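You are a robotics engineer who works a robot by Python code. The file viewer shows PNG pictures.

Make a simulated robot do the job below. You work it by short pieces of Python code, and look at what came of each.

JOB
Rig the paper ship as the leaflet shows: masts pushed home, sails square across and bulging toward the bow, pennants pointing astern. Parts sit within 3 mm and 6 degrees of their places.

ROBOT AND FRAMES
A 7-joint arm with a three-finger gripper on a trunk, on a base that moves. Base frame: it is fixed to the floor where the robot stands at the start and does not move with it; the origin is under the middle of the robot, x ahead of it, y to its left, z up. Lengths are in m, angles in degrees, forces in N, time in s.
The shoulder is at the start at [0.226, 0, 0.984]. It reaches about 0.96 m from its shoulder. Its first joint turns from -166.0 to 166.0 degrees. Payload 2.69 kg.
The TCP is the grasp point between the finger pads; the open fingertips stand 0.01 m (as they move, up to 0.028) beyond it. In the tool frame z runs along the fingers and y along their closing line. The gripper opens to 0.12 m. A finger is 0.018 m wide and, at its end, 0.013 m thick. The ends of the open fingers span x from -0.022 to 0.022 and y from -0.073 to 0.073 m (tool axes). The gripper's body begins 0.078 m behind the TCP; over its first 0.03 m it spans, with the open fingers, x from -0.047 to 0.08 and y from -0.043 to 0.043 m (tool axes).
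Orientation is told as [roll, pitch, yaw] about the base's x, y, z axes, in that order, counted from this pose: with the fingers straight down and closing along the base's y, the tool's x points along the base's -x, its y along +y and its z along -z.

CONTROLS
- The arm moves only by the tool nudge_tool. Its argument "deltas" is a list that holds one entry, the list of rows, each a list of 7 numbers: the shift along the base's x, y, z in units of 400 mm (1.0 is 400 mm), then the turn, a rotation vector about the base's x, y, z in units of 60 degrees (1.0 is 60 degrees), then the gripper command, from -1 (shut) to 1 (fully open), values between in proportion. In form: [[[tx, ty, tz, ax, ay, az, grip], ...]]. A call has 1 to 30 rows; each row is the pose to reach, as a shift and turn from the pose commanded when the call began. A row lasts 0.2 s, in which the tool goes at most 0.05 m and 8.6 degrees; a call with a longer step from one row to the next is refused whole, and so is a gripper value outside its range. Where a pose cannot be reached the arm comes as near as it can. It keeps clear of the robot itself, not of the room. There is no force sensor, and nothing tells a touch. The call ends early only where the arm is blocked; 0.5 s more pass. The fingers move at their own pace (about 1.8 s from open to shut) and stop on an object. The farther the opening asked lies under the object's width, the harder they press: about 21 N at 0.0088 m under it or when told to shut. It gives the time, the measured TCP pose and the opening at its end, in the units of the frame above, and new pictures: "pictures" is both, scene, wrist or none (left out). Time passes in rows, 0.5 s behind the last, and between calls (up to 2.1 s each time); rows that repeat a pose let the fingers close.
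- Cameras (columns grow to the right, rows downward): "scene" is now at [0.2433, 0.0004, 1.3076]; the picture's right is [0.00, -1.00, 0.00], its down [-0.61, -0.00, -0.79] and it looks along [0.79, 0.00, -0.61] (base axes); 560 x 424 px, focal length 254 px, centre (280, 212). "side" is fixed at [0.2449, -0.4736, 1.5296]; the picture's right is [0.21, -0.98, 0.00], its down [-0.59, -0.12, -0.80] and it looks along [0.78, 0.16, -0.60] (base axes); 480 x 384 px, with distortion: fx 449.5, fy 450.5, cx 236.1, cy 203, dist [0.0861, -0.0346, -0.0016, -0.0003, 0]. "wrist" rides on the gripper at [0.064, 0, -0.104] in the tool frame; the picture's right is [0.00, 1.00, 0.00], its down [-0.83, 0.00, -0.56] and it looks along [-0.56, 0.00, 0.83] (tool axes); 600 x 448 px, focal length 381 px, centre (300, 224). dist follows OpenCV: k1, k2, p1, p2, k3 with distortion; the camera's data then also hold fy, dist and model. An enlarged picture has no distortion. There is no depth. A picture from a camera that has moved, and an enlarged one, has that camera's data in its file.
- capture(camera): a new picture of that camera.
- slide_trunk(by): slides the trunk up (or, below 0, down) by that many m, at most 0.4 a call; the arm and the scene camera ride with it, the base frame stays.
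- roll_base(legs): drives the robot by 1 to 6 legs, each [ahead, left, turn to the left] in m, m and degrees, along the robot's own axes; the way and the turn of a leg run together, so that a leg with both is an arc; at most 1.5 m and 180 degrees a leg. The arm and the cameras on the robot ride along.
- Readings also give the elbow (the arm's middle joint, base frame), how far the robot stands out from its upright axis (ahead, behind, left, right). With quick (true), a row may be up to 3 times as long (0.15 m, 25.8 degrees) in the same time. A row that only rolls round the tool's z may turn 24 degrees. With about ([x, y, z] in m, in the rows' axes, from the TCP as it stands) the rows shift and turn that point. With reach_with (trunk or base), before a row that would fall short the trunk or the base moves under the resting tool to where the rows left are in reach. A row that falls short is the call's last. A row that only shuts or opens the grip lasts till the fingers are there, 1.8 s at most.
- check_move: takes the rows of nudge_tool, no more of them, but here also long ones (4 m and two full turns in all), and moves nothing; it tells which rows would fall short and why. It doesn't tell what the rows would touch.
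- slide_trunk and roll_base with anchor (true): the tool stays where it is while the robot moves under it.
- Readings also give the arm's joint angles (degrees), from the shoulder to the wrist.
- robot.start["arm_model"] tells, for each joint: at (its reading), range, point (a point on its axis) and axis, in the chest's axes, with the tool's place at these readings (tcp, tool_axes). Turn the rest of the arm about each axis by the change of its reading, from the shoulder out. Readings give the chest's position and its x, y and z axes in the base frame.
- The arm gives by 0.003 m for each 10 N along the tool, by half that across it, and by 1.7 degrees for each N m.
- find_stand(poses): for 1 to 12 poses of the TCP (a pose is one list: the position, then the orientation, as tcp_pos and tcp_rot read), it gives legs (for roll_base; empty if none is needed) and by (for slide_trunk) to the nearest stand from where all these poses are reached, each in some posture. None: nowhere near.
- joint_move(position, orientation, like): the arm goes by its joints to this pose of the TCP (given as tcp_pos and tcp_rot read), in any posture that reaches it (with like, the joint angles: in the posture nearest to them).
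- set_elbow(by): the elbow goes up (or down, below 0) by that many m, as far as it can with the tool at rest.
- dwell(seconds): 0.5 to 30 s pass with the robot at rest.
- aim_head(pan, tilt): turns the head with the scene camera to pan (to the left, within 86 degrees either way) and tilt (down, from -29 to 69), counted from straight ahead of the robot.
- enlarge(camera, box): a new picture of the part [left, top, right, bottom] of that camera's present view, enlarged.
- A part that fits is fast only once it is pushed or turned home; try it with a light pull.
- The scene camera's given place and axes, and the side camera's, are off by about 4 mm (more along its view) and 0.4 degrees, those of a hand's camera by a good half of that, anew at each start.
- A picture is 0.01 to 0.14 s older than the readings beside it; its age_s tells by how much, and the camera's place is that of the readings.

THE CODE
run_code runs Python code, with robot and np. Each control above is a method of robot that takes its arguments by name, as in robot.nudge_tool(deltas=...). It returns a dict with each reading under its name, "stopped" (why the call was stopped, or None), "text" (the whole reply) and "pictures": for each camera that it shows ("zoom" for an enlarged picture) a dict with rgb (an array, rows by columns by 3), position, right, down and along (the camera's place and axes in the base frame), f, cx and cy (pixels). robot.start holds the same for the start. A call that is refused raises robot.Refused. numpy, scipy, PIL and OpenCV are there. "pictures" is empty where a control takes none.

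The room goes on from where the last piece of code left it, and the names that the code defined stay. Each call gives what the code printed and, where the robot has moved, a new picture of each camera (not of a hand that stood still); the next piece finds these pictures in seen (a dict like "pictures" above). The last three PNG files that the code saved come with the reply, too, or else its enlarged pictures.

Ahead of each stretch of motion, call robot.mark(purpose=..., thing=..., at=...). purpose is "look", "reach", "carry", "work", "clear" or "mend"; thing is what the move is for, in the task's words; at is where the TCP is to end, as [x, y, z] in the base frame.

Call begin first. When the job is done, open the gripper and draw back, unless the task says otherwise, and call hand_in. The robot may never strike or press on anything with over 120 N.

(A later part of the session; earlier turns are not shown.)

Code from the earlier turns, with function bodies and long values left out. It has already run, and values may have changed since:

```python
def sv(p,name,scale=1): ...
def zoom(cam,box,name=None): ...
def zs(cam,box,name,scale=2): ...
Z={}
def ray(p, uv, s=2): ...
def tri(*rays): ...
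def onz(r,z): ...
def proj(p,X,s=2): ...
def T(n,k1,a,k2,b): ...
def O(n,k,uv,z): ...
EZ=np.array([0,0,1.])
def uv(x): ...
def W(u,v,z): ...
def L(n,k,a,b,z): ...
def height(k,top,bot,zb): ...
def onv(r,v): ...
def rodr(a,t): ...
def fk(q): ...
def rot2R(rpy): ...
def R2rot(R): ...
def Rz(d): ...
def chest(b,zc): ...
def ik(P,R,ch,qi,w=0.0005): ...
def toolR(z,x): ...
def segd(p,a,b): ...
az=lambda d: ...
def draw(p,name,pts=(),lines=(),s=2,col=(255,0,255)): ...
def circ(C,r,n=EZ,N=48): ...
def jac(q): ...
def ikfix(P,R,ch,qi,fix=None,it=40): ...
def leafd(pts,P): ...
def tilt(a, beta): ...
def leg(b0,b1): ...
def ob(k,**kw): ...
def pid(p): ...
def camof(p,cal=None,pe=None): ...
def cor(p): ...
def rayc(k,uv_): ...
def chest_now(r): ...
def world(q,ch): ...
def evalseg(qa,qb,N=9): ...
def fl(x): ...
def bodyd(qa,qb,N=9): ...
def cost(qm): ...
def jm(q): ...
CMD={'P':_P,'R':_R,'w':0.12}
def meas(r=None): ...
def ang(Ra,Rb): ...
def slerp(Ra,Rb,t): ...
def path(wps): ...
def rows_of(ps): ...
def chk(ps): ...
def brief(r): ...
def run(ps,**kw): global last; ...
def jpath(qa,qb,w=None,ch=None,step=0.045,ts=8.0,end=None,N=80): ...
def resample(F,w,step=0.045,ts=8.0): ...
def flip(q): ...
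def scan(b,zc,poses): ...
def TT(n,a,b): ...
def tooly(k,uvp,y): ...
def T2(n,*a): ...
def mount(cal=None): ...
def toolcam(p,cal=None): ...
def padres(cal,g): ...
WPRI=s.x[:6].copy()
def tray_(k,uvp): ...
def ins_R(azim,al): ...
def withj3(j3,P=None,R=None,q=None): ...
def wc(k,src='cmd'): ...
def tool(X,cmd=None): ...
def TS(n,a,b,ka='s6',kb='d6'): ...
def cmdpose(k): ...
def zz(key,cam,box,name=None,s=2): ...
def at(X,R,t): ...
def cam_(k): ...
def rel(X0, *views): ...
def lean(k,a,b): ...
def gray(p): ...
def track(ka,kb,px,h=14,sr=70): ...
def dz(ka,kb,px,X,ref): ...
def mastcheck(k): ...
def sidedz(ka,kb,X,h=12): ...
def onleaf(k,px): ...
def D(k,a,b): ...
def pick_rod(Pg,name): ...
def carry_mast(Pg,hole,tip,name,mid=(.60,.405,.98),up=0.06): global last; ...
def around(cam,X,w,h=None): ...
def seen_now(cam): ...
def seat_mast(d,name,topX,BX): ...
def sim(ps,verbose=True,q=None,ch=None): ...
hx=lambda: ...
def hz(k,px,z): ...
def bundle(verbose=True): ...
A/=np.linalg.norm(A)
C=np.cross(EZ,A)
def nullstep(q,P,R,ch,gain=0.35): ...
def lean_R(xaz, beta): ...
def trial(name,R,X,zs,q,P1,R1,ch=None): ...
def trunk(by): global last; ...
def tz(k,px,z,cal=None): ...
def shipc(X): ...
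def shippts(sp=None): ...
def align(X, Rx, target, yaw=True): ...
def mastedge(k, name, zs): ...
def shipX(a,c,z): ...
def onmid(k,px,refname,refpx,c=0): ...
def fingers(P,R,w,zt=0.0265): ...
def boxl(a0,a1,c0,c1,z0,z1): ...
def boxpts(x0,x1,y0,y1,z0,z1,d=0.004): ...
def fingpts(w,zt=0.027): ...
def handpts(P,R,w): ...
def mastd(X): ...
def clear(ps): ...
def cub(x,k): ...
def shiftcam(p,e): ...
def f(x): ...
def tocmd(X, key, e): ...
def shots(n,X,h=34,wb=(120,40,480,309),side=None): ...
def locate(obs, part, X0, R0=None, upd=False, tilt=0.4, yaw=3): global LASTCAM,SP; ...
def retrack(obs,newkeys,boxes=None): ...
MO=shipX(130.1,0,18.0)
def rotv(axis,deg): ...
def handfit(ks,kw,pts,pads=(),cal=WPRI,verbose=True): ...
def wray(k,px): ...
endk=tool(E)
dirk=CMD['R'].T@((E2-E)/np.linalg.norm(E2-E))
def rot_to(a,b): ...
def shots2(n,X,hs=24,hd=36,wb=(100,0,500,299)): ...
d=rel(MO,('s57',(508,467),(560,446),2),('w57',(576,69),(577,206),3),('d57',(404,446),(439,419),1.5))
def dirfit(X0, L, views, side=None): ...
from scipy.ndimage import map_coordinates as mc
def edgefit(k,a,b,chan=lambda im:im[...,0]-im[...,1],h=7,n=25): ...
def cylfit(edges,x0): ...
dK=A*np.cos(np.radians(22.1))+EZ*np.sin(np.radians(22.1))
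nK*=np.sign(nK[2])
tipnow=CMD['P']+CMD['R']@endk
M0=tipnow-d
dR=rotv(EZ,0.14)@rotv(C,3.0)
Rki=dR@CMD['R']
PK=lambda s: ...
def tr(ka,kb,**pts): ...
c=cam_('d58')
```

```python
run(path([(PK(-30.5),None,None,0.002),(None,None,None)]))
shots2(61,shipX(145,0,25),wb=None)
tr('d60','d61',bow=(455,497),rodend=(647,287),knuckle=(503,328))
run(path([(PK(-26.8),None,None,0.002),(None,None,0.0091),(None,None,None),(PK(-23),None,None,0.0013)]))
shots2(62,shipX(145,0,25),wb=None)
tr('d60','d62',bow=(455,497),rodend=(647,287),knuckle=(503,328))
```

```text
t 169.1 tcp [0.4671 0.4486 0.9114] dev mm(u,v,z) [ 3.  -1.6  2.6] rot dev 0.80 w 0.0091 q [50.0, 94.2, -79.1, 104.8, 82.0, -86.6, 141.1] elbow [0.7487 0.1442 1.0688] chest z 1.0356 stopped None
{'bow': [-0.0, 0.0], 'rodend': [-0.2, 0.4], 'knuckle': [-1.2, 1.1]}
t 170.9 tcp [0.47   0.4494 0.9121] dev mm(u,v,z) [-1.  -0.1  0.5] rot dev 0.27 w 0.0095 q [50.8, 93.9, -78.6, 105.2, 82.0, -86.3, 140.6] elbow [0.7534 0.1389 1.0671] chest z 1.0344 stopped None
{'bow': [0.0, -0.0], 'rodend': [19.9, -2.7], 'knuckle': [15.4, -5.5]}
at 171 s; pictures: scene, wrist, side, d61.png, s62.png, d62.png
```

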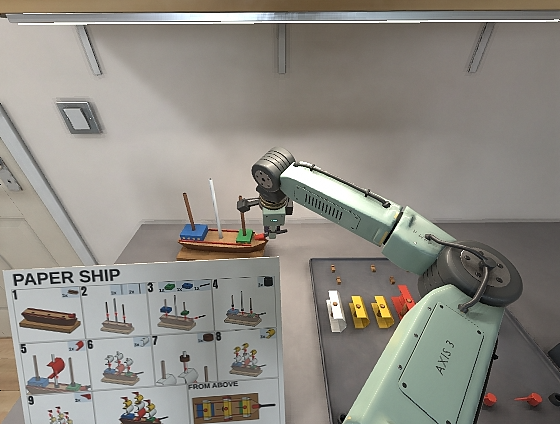

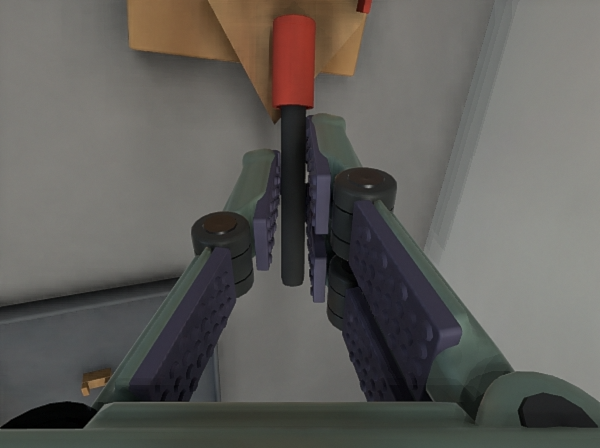

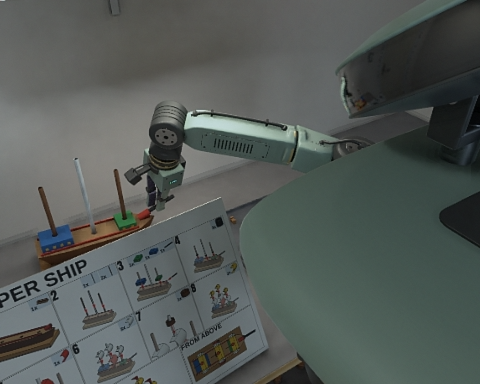

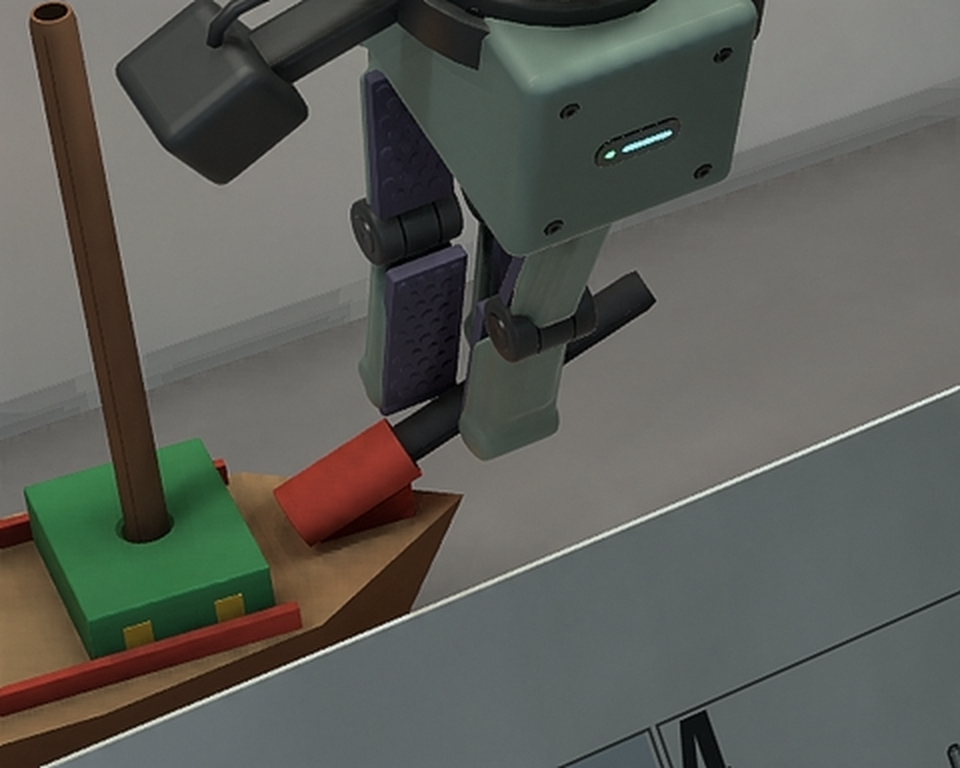

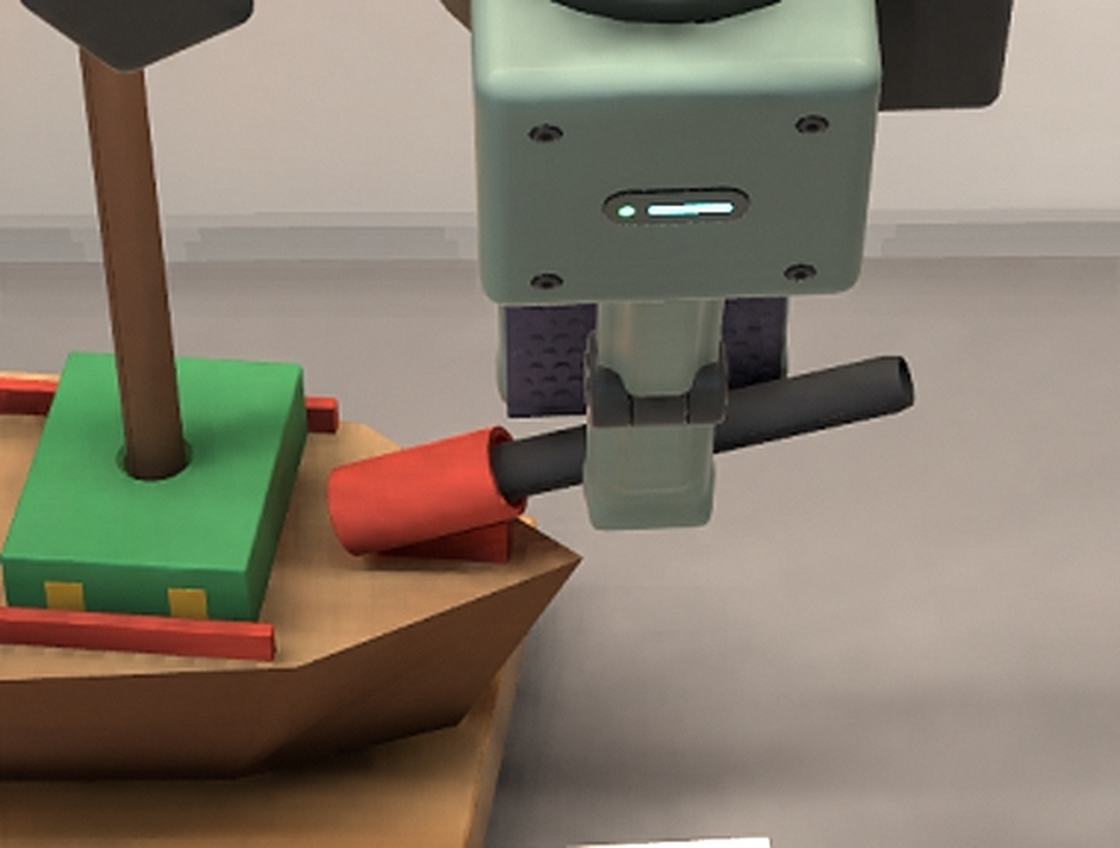

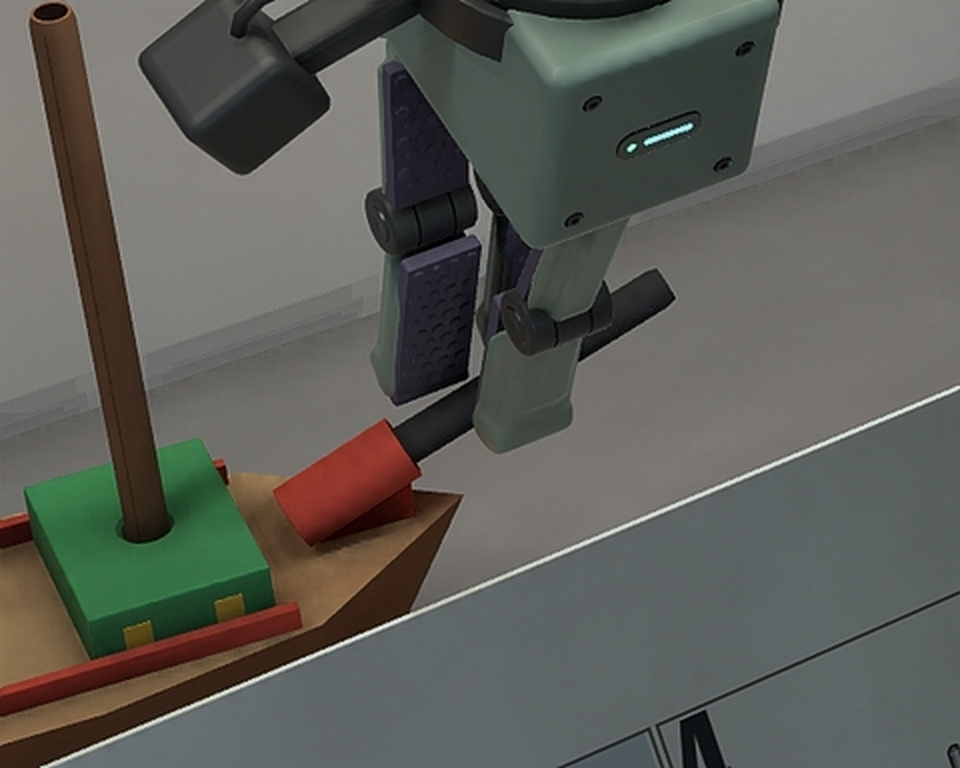

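```python
def rodoff(k,ts):
    # offset (mm, upward in the picture) of the rod's middle from the socket's model axis, and its width
    c=cam_(k);im=Z[k]['rgb'].astype(np.float32).mean(2);out=[]
    for t_ in ts:
        X=MO+t_/1000*dK;p=proj(c,X,1);t=proj(c,X+0.001*dK,1)-p;t/=np.linalg.norm(t);n=np.array([t[1],-t[0]])
        pm=c['f']/((X-c['position'])@c['along'])/1000;s=np.arange(-9,9,0.05)
        prof=np.mean([mc(im,[p[1]-.5+n[1]*s*pm+t[1]*o,p[0]-.5+n[0]*s*pm+t[0]*o],order=1) for o in range(-3,4)],0)
        g=np.gradient(prof);o_=[]
        for sg in (-1,1):
            w_=np.maximum(sg*g*((sg*s>1.5)),0);w_=np.maximum(w_-0.5*w_.max(),0);o_.append(w_@s/w_.sum())
        out.append((round(float(np.mean(o_)),2),round(float(o_[1]-o_[0]),1)))
    return out
for k in ['d59','d60','d61','d62']:print(k,rodoff(k,[5,8,53,57,60]))
for k in ['d55','d59','d62']:print(k,mastedge(k,'F',[0.035,0.075,0.11,0.13]))
for k in ['d50','d55']:print(k,mastedge(k,'A',[0.04,0.06,0.09,0.12]),mastedge(k,'M',[0.04,0.09,0.13,0.17]))
sv(Z['s61'],'s61.png',2)
```

```text
d59 [(-0.28, 9.3), (-0.24, 9.3), (0.29, 10.1), (-0.06, 9.3), (-0.03, 9.3)]
d60 [(0.31, 9.3), (0.36, 9.3), (0.65, 9.3), (0.66, 9.4), (0.68, 9.3)]
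d61 [(0.3, 9.3), (0.36, 9.3), (0.6, 9.3), (0.62, 9.3), (0.62, 9.3)]
d62 [(-0.15, 9.3), (-0.2, 9.3), (-0.55, 10.2), (-1.11, 9.2), (-1.15, 9.2)]
d55 [(np.float64(0.02), np.float64(9.5)), (np.float64(-0.1), np.float64(9.6)), (np.float64(-0.18), np.float64(9.5)), (np.float64(-0.23), np.float64(9.5))]
d59 [(np.float64(-0.03), np.float64(9.6)), (np.float64(-0.18), np.float64(9.6)), (np.float64(-0.25), np.float64(9.6)), (np.float64(-0.28), np.float64(9.6))]
d62 [(np.float64(-0.03), np.float64(9.6)), (np.float64(-0.15), np.float64(9.7)), (np.float64(-0.25), np.float64(9.6)), (np.float64(-0.28), np.float64(9.6))]
d50 [(np.float64(-0.33), np.float64(10.0)), (np.float64(-0.43), np.float64(9.9)), (np.float64(-0.5), np.float64(10.0)), (np.float64(-0.53), np.float64(9.9))] [(np.float64(-0.08), np.float64(9.4)), (np.float64(-0.63), np.float64(9.4)), (np.float64(-0.53), np.float64(9.7)), (np.float64(-0.58), np.float64(9.9))]
d55 [(np.float64(-0.33), np.float64(10.0)), (np.float64(-0.43), np.float64(9.9)), (np.float64(-0.5), np.float64(10.0)), (np.float64(-0.53), np.float64(9.9))] [(np.float64(-0.13), np.float64(9.5)), (np.float64(-0.58), np.float64(9.6)), (np.float64(-0.6), np.float64(9.9)), (np.float64(0.92), np.float64(6.8))]
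at 171 s; pictures: s61.png
```

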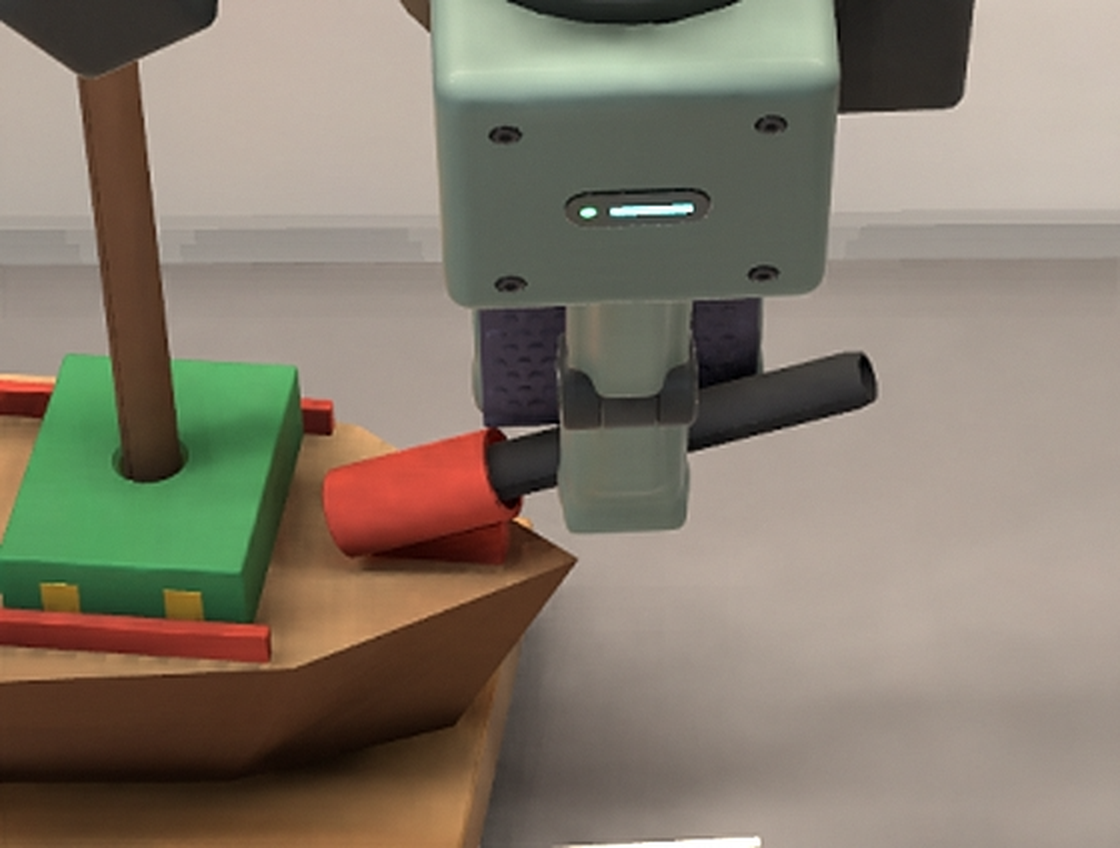

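```python
def alongK(k,px,rad):
    # place along the rod's axis (from its end in the grip) of a point rad above the axis, toward the camera
    o,d_=ray(toolcam(Z[k],WPRI),px);up=(o-endk)-((o-endk)@dirk)*dirk;up/=np.linalg.norm(up)
    t=((endk+rad*up-o)@up)/(d_@up);return ((o+t*d_)-endk)@dirk*1000
print('rear, floor line, mouth (mm from rod end):',[round(alongK('w60',p,0.0074),2) for p in [(575,125),(574,171),(567,571)]])
print('rod end check',alongK('w58',(577,190),0.004))
c=cam_('d61')
for k,px in [('d57',(770,186)),('d58',(751.5,219)),('d60',(647,286)),('d62',(666.5,283))]:
    o,d_=ray(cam_(k),px);X=tri((o,d_),(MO,dK))[0];print(k,'outer end beyond mouth',round((X-MO)@dK*1000,2))
o,d_=ray(cam_('d57'),(404,446));print((tri((o,d_),(MO,dK))[0]-MO)@dK*1000)
o,d_=ray(cam_('d58'),(412,440));print('d58 tip',(tri((o,d_),(MO,dK))[0]-MO)@dK*1000)
pl=[onleaf('L54',p) for p in [(235,676),(696,640),(872,626),(1050,613)]];e=(pl[1]-pl[0]);sc_=150.1/(e@e)
print([round((p-pl[0])@e*sc_-78.1,1) for p in pl])
```

```text
rear, floor line, mouth (mm from rod end): [np.float64(-2.35), np.float64(0.56), np.float64(26.74)]
rod end check 0.6873132653339044
d57 outer end beyond mouth 98.95
d58 outer end beyond mouth 91.47
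d60 outer end beyond mouth 63.92
d62 outer end beyond mouth 67.89
-0.050942973363055886
d58 tip 2.1308224808246647
[np.float64(-78.1), np.float64(72.0), np.float64(129.8), np.float64(188.6)]
at 171 s; pictures: none, as the robot has not moved
```

```python
robot.mark(purpose='mend',thing='bowsprit',at=fl(PK(2)))
Rki2=rotv(-C,1.0)@Rki
PK=lambda s,off=0.0003*nK:at(M0+off+s/1000*dK,Rki2,endk)
run(path([(None,None,0.0),(PK(-15),Rki2,None,0.004),(PK(1.5),None,None,0.006)]))
shots2(63,shipX(145,0,25),wb=(180,0,420,179))
print(rodoff('d63',[9,14,25,78,84,87]))
```

```text
t 173.0 tcp [0.4917 0.4466 0.9221] dev mm(u,v,z) [-1.1 -0.8  0.2] rot dev 0.28 w 0.0095 q [53.2, 95.1, -78.0, 105.2, 83.5, -86.7, 138.2] elbow [0.7666 0.1276 1.0731] chest z 1.0344 stopped None
[(0.37, 9.3), (0.41, 9.3), (0.46, 9.3), (1.2, 10.1), (0.81, 9.3), (0.84, 9.3)]
at 173 s; pictures: scene, wrist, side, s63.png, w63.png, d63.png
```

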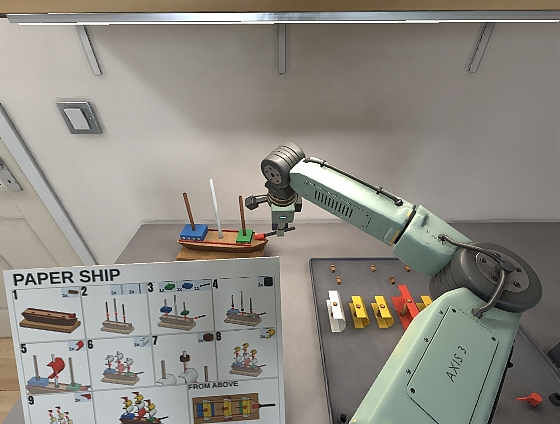

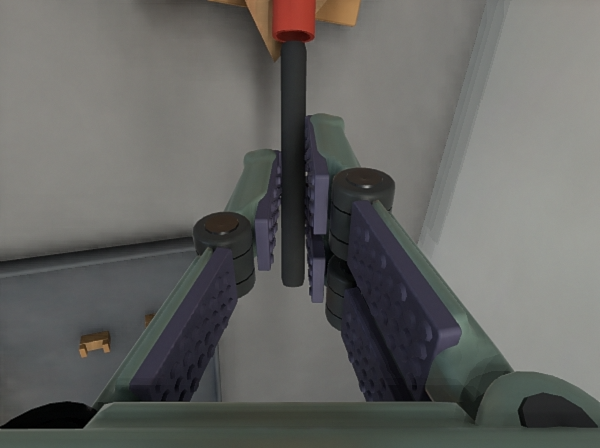

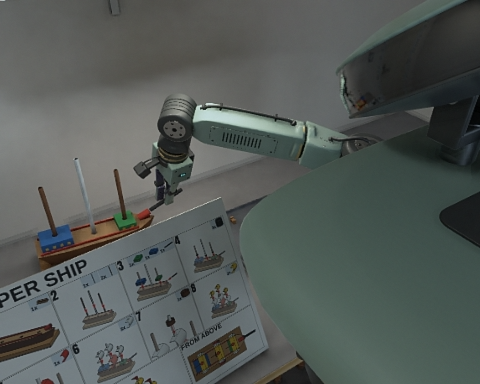

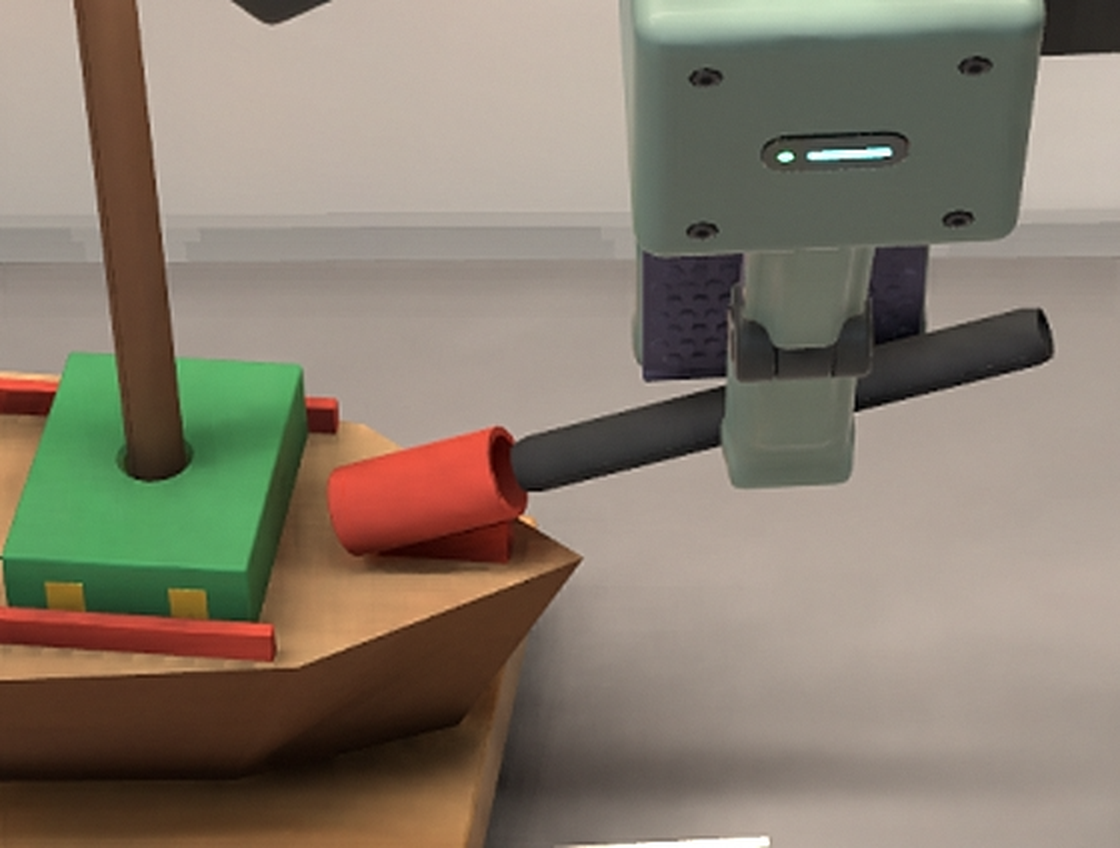

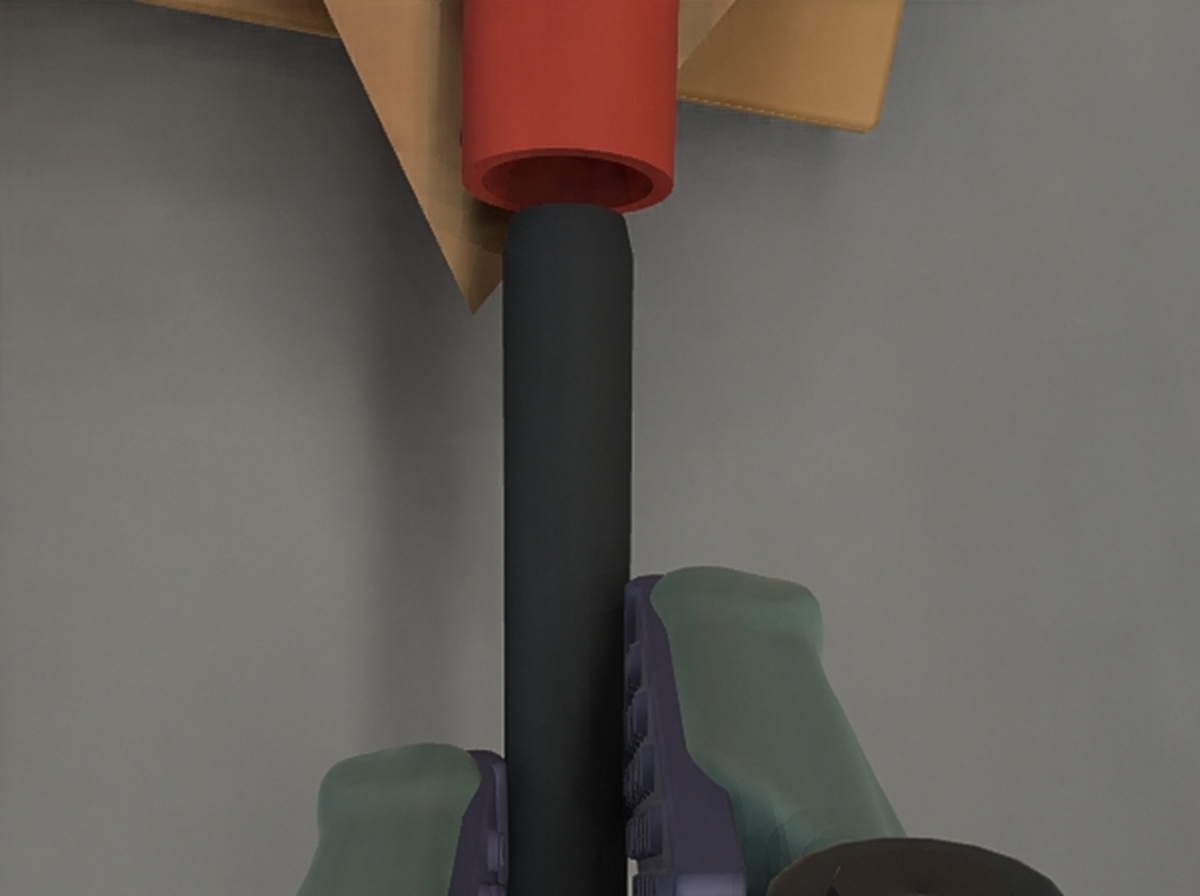

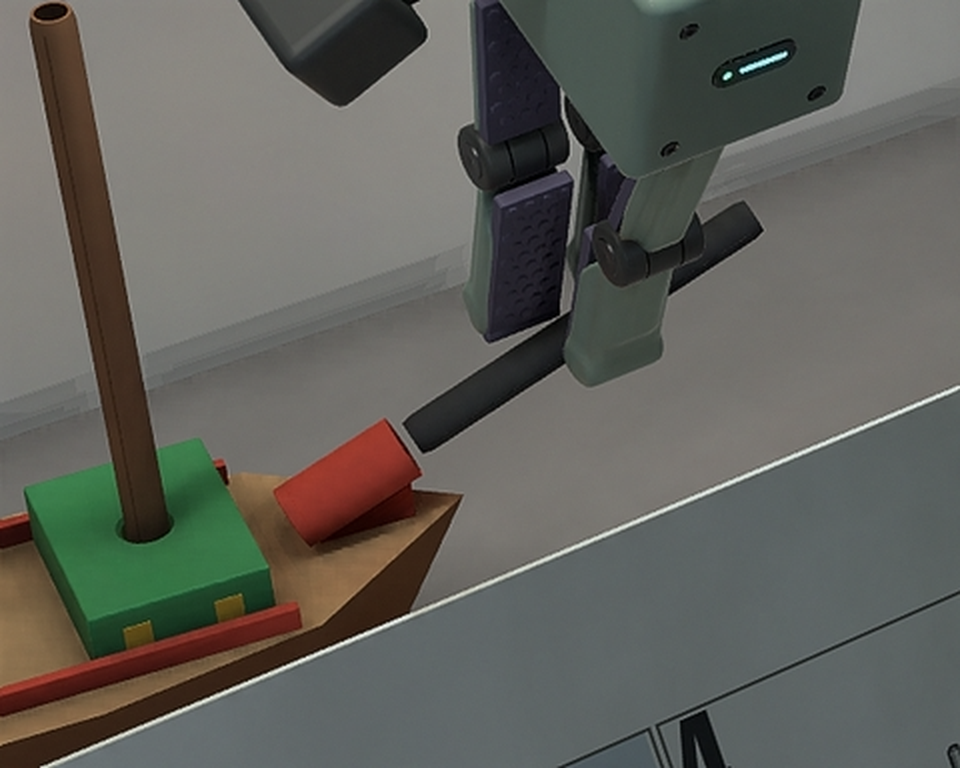

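```python
robot.mark(purpose='work',thing='bowsprit',at=fl(PK(-27.5)))
run(path([(PK(-4),None,None,0.003),(PK(-22),None,None,0.006),(PK(-31),None,None,0.002),(None,None,None)]))
shots2(64,shipX(145,0,25),wb=None)
print(rodoff('d64',[5,8,53,57,60]))
run(path([(PK(-28.2),None,None,0.003),(None,None,0.017)]))
shots2(65,shipX(145,0,25),wb=(180,0,420,179))
print(rodoff('d65',[5,8,53,57,60]))
tr('d61','d64',bow=(455,497),rodend=(647,287));tr('d61','d65',bow=(455,497),rodend=(647,287))
```

```text
t 175.3 tcp [0.4655 0.4503 0.9117] dev mm(u,v,z) [2.7 0.  2. ] rot dev 0.39 w 0.0095 q [49.5, 94.6, -79.2, 104.6, 81.8, -87.0, 141.2] elbow [0.7467 0.1426 1.0686] chest z 1.0341 stopped None
[(0.28, 9.3), (0.32, 9.3), (1.06, 9.3), (1.11, 9.3), (1.16, 9.3)]
t 176.1 tcp [0.4638 0.4503 0.9104] dev mm(u,v,z) [-1.6  0.2 -0.4] rot dev 0.39 w 0.0168 q [49.5, 94.6, -79.2, 104.7, 81.8, -87.0, 141.3] elbow [0.7473 0.1458 1.0693] chest z 1.0343 stopped None
[(-0.59, 9.3), (-0.67, 9.3), (-2.03, 9.3), (-2.17, 9.3), (-2.26, 9.3)]
{'bow': [0.0, -0.1], 'rodend': [-0.7, -2.2]}
{'bow': [0.2, -0.1], 'rodend': [8.1, 10.3]}
at 176 s; pictures: scene, wrist, side, s65.png, w65.png, d65.png
```

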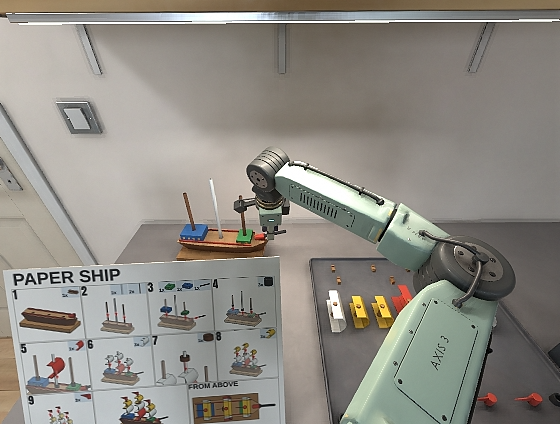

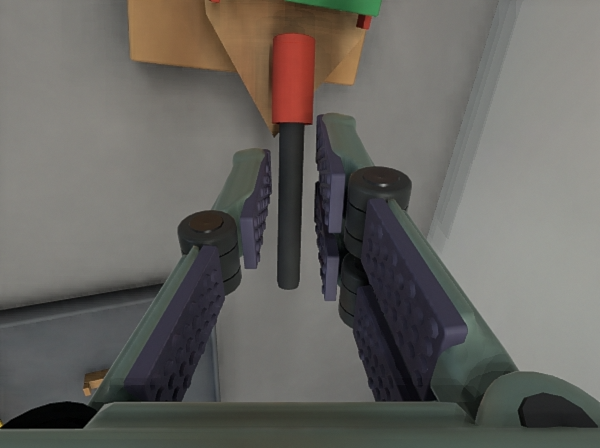

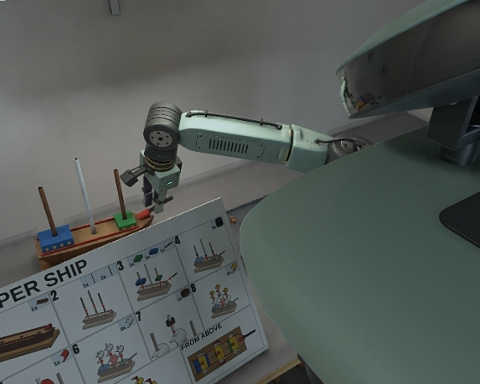

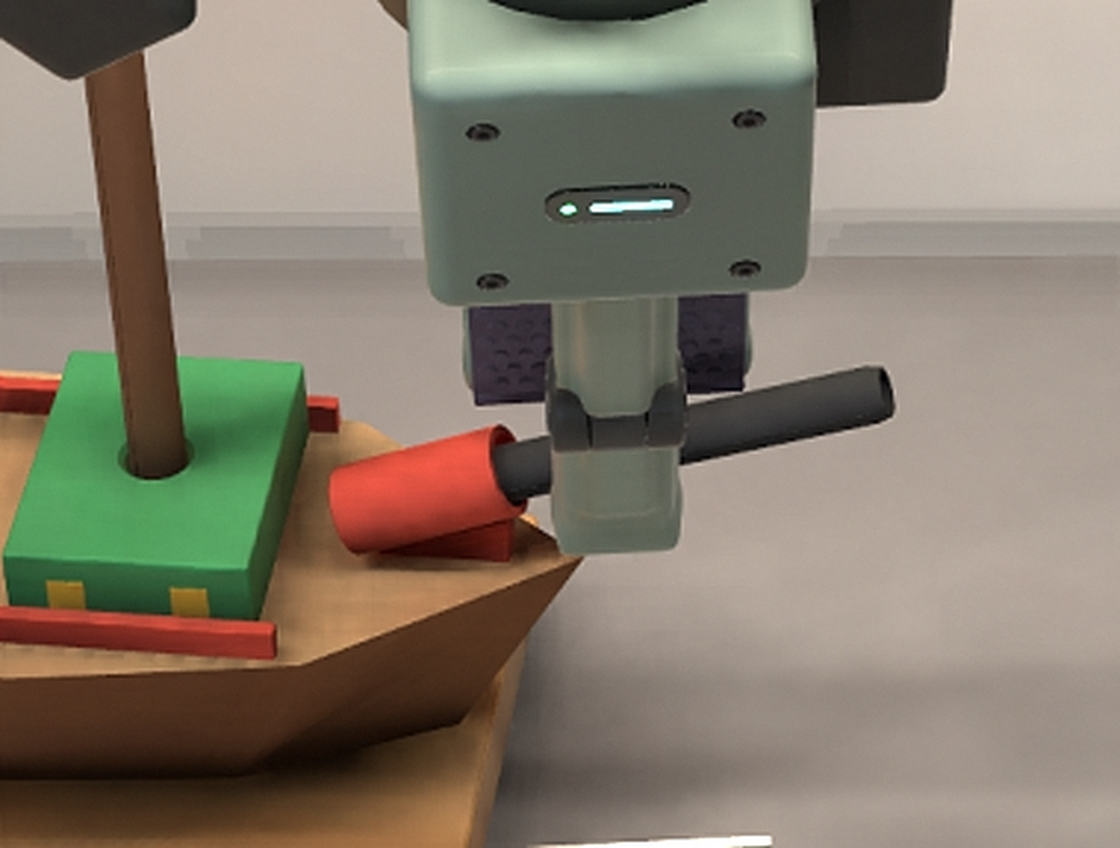

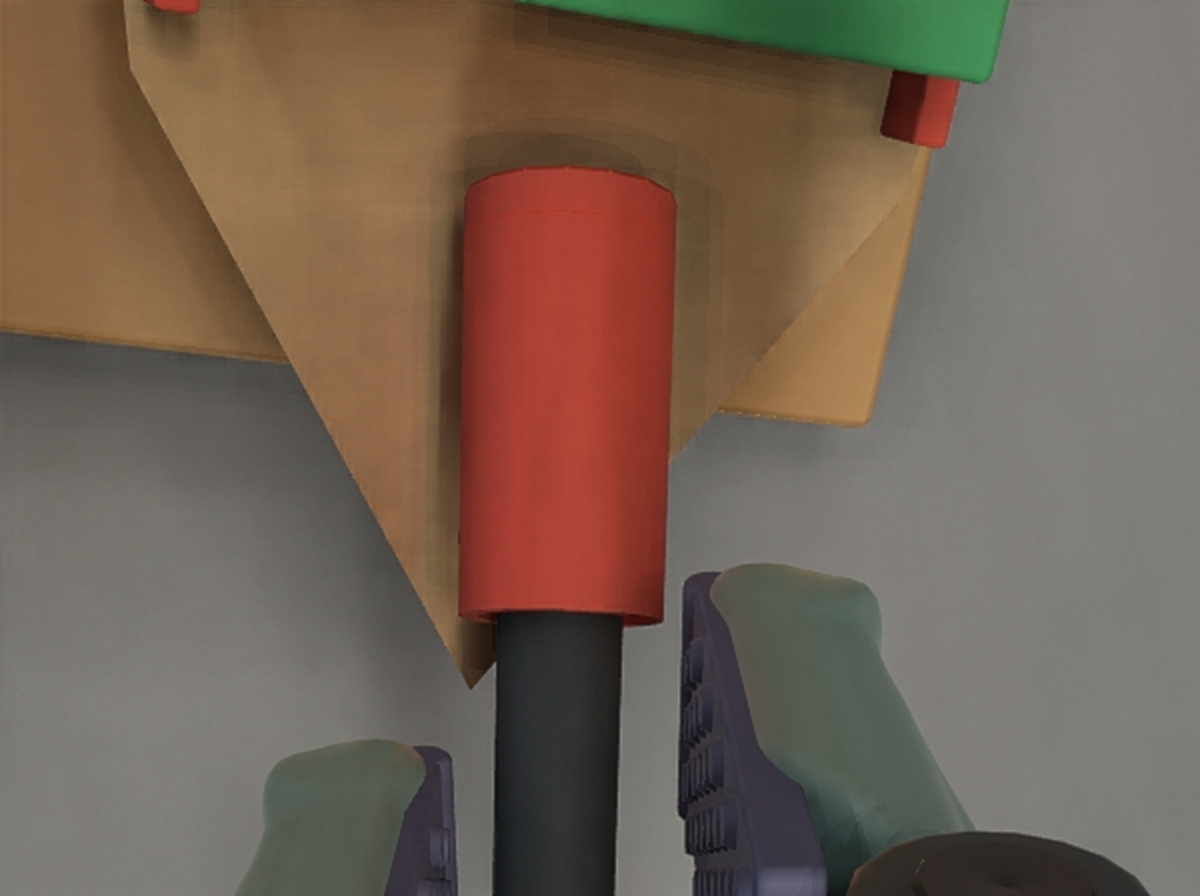

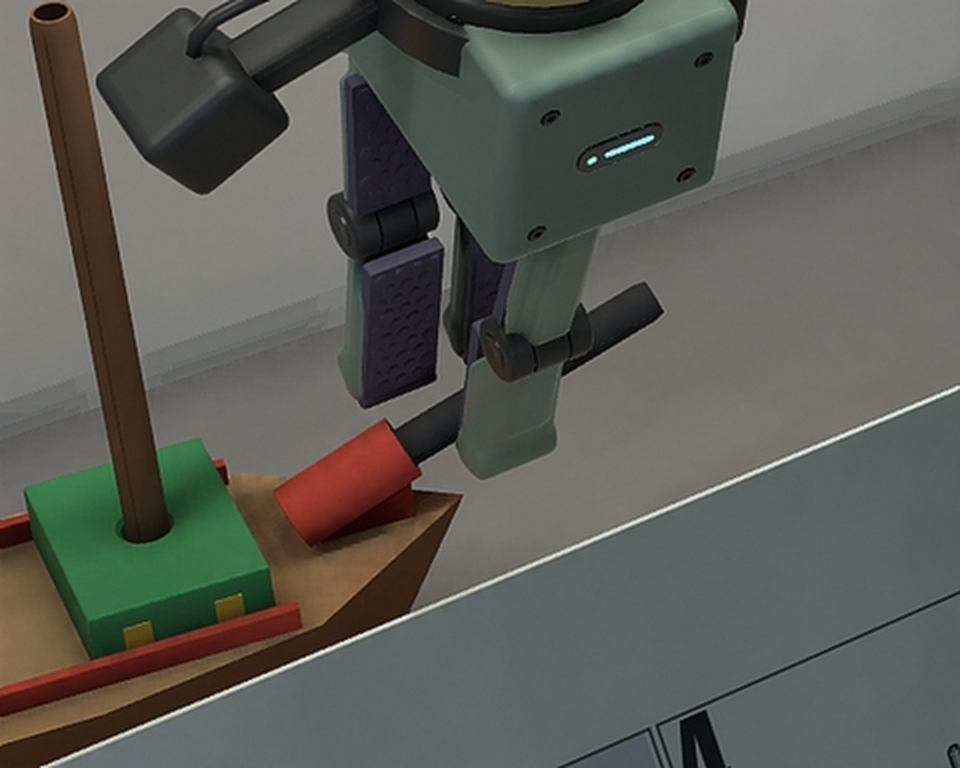

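```python
zz('L65a','scene',[78,275,218,381],'L65a.png')
zz('L65b','scene',[5,345,110,424],'L65b.png')
zz('d65m','side',[72,215,112,247],'d65m.png')
print([k for k in Z if Z[k]['cam']=='side'])
```

```text
['side_hull', 'side_t1', 'side_t2', 'side_t3', 'side_t4', 'side_all', 'side_card', 'h_sd', 'd6', 'd7', 'd10', 'd11', 'd12', 'd13', 'd14', 'd15', 'd16', 'd17', 'd18', 'd19', 'd21', 'da', 'db', 'dc', 'dd', 'de', 'df', 'dg', 'dh', 'di', 'dj', 'dk', 'd26', 'd27', 'd28', 'd29', 'd30', 'd31', 'd32', 'd33', 'd37', 'd40', 'd41', 'd42', 'd43', 'd44', 'd45', 'd48', 'd50', 'd51', 'd52', 'd53', 'd55', 'd57', 'd58', 'd59', 'd60', 'd61', 'd62', 'd63', 'd64', 'd65', 'd65m']
at 176 s; pictures: L65a.png, L65b.png, d65m.png
```

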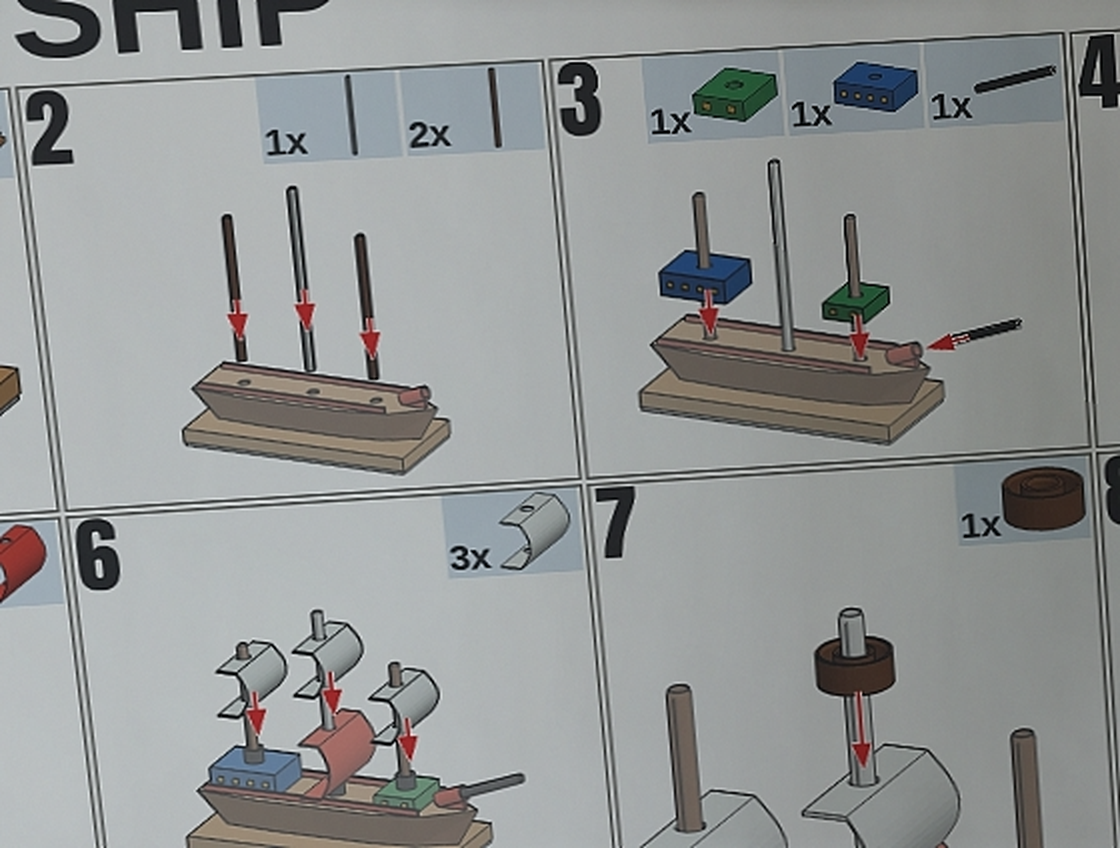

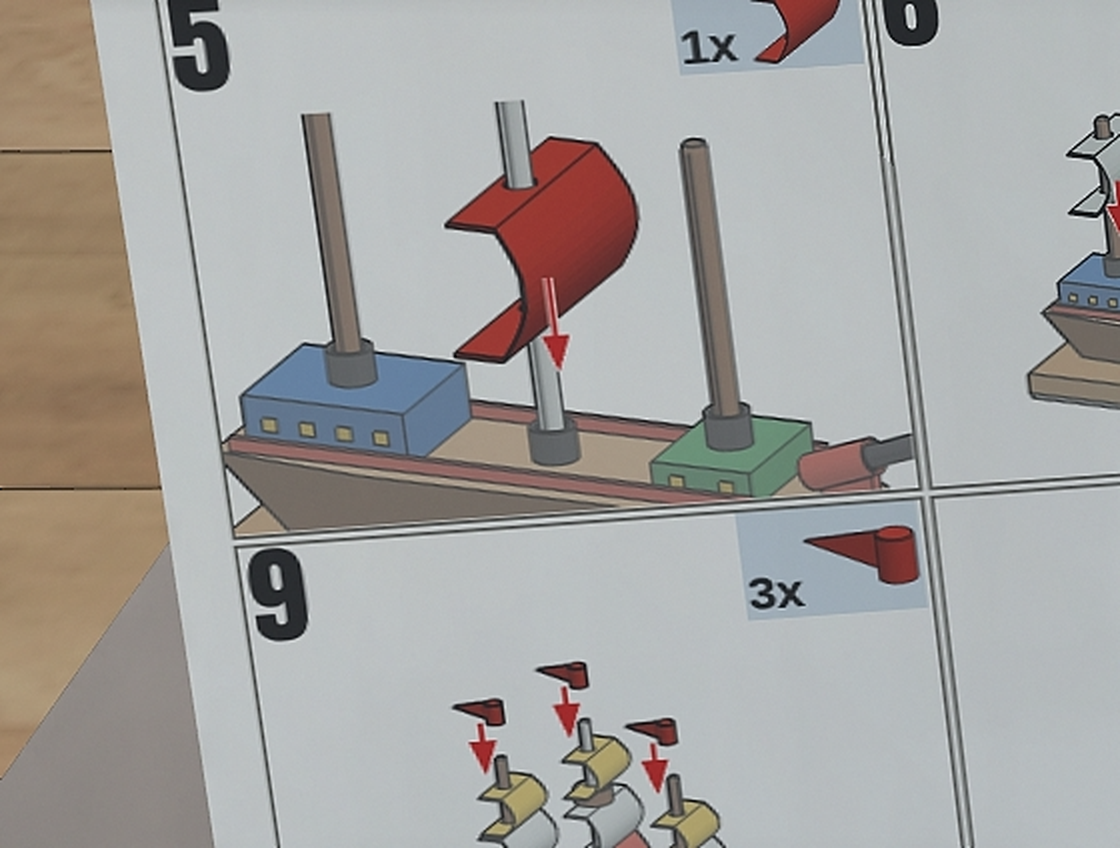

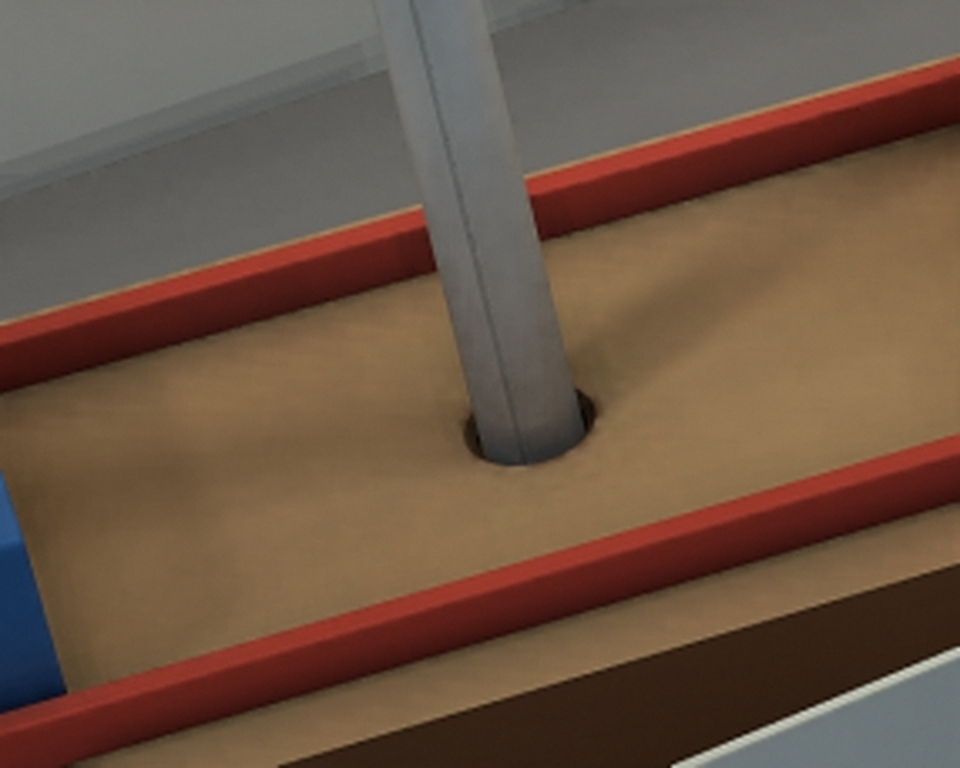

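```python
def me(k,name,zs):
    c=cam_(k);im=Z[k]['rgb'].astype(np.float32);out=[]
    for z in zs:
        X=shippts()['h'+name]+z*EZ;p=proj(c,X,1);t=proj(c,X+0.001*EZ,1)-p;t/=np.linalg.norm(t);n=np.array([-t[1],t[0]]);n*=np.sign(n[0])
        pm=c['f']/((X-c['position'])@c['along'])/1000;s=np.arange(-9,9,0.03)
        prof=np.mean([[mc(im[...,ch_],[p[1]-.5+n[1]*s*pm+t[1]*o,p[0]-.5+n[0]*s*pm+t[0]*o],order=1) for ch_ in range(3)] for o in range(-5,6)],0)
        g=np.linalg.norm(np.gradient(prof,axis=1),axis=0);e=[]
        for sg in (-1,1):
            w_=g*(sg*s>2.5);w_=np.maximum(w_-0.6*w_.max(),0);e.append(w_@s/max(w_.sum(),1e-9))
        out.append('%6.2f'%np.mean(e) if 9<e[1]-e[0]<10.4 else '   -  ')
    return ' '.join(out)
def topz(k,name):
    return ''
for name,keys,zs in [('A',['d10','d11','d12','d13','d14','d15','d16','d17','d18','d19','d21','d50','d55'],[0.008,0.03,0.11,0.125,0.138]),('M',['da','db','dc','dd','de','df','dg','dh','di','dj','dk','d26','d48','d55'],[0.008,0.03,0.15,0.17,0.185]),('F',['d27','d28','d29','d30','d31','d32','d33','d43','d48','d55','d65'],[0.008,0.03,0.11,0.125,0.138])]:
    for k in keys:
        rd=Z[k]['rd'];print(name,k,'t %.1f'%rd['clock'],'w %.4f'%rd['width'],'cmd z %.4f'%Z[k]['cmd'][0][2],'dz %.1f'%((rd['tcp_pos'][2]-Z[k]['cmd'][0][2])*1000),me(k,name,zs))
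```

```text
A d10 t 42.0 w 0.0094 cmd z 0.9448 dz 5.6  -0.11  -0.01    -     0.47   0.52
A d11 t 43.0 w 0.0094 cmd z 0.9516 dz -1.0  -0.34  -0.39    -    -0.52  -0.55
A d12 t 43.4 w 0.0094 cmd z 0.9529 dz -0.2  -0.43  -0.47  -0.48  -0.59  -0.61
A d13 t 46.3 w 0.0094 cmd z 0.9463 dz 4.4  -0.21  -0.17    -     0.04   0.08
A d14 t 47.0 w 0.0094 cmd z 0.9512 dz -0.3  -0.25  -0.24  -0.26  -0.14  -0.12
A d15 t 47.8 w 0.0262 cmd z 0.9512 dz -0.3  -0.37  -0.44    -    -0.67  -0.69
A d16 t 49.4 w 0.0091 cmd z 0.9552 dz 0.3  -0.10  -0.16    -    -0.33  -0.34
A d17 t 53.3 w 0.0091 cmd z 0.9453 dz 5.5  -0.15  -0.04    -     0.36   0.41
A d18 t 55.0 w 0.0096 cmd z 0.9528 dz 0.1  -0.35  -0.43  -0.56  -0.61  -0.64
A d19 t 55.8 w 0.0262 cmd z 0.9528 dz 0.1  -0.36  -0.44    -    -0.67  -0.68
A d21 t 68.7 w 0.0095 cmd z 0.9833 dz -1.1    -      -      -      -      -  
A d50 t 148.8 w 0.0638 cmd z 1.0529 dz 1.1  -0.28  -0.33  -0.54  -0.57  -0.63
A d55 t 159.9 w 0.0189 cmd z 0.8657 dz -0.5    -    -0.35  -0.53  -0.57  -0.61
M da t 72.0 w 0.0095 cmd z 0.9485 dz 2.6   0.32   0.26   1.11   1.27   1.55
M db t 73.6 w 0.0095 cmd z 0.9558 dz -2.3   0.03  -0.09    -      -      -  
M dc t 77.1 w 0.0095 cmd z 0.9475 dz 4.4   0.10  -0.02  -0.11   0.09  -0.10
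M dd t 78.5 w 0.0096 cmd z 0.9517 dz -1.1  -0.06  -0.21  -0.53  -0.41    -  
M de t 79.5 w 0.0096 cmd z 0.9517 dz -0.9   0.18   0.34   1.14   1.30   1.52
M df t 80.3 w 0.0260 cmd z 0.9517 dz -0.8  -0.77    -      -      -    -0.48
M dg t 80.3 w 0.0260 cmd z 0.9517 dz -0.8   0.28   0.65   1.97   2.24   2.39
M dh t 83.1 w 0.0091 cmd z 0.9520 dz -1.1  -0.07  -0.15  -0.53  -0.46  -0.33
M di t 86.6 w 0.0091 cmd z 0.9465 dz 5.7   0.10   0.04   0.13   0.22   0.28
M dj t 87.5 w 0.0256 cmd z 0.9505 dz -1.2  -0.22  -0.18  -0.57    -      -  
M dk t 91.7 w 0.0256 cmd z 0.8602 dz -0.3  -0.19  -0.03  -0.61    -    -0.34
M d26 t 97.7 w 0.0093 cmd z 0.9829 dz -0.6  -0.27  -0.11    -      -      -  
M d48 t 142.1 w 0.0722 cmd z 0.8820 dz -0.6  -0.16  -0.16  -0.63  -0.51  -0.52
M d55 t 159.9 w 0.0189 cmd z 0.8657 dz -0.5  -0.06  -0.10  -0.60  -0.29  -0.20
F d27 t 101.3 w 0.0093 cmd z 0.9447 dz 3.6   0.09   0.17    -     0.61   0.66
F d28 t 102.5 w 0.0266 cmd z 0.9482 dz -1.5  -0.10  -0.18    -    -0.41  -0.45
F d29 t 104.7 w 0.0094 cmd z 0.9397 dz 6.8   0.06   0.14   0.41   0.49   0.52
F d30 t 106.9 w 0.0094 cmd z 0.9517 dz -0.2  -0.03  -0.10    -    -0.25  -0.27
F d31 t 110.7 w 0.0094 cmd z 0.9422 dz 4.7   0.09   0.18   0.52   0.58   0.63
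F d32 t 112.3 w 0.0094 cmd z 0.9492 dz -0.9  -0.10  -0.17  -0.30  -0.37  -0.39
F d33 t 112.3 w 0.0094 cmd z 0.9492 dz -0.9    -      -      -      -      -  
F d43 t 132.6 w 0.0454 cmd z 0.9394 dz -0.5    -     0.13   0.07   0.06    -  
F d48 t 142.1 w 0.0722 cmd z 0.8820 dz -0.6    -    -0.03  -0.22  -0.25  -0.30
F d55 t 159.9 w 0.0189 cmd z 0.8657 dz -0.5    -     0.02  -0.19  -0.26  -0.28
F d65 t 176.1 w 0.0168 cmd z 0.9108 dz -0.4    -    -0.07  -0.25  -0.30  -0.31
at 176 s; pictures: none, as the robot has not moved
```

```python
M1=M0+0.0001*nK-0.0015*dK
Pg=CMD['P']+0.008*dK-0.004*nK
endk=Rki2.T@(M1-0.0258*dK+0.00025*nK-Pg)
Rki3=rotv(-C,2.1)@Rki2
PK=lambda s,n=0,c=0:at(M1+(s*dK+n*nK+c*C)/1000,Rki3,endk)
robot.mark(purpose='mend',thing='bowsprit',at=fl(PK(2)))
ps=path([(Pg,None,None,0.005),(None,None,0.0078),(PK(-15),Rki3,None,0.004),(PK(2),None,None,0.006)]);clear(ps)
run(ps)
shots2(66,shipX(145,0,25),wb=(180,0,420,179))
print(rodoff('d66',[9,14,25,84,87]))
```

```text
hand: leaflet 0.144 masts mm {'A': np.float64(153.6), 'M': np.float64(80.8), 'F': np.float64(36.3)} lowest z 0.8772
t 178.8 tcp [0.4981 0.445  0.923 ] dev mm(u,v,z) [-0.4 -1.8  0.8] rot dev 0.33 w 0.0094 q [52.9, 96.0, -78.4, 105.0, 83.0, -88.2, 137.9] elbow [0.7615 0.1295 1.0788] chest z 1.0343 stopped None
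[(-1.3, 9.3), (-1.22, 9.3), (-0.97, 9.3), (0.45, 9.8), (0.24, 9.1)]
at 179 s; pictures: scene, wrist, side, s66.png, w66.png, d66.png
```

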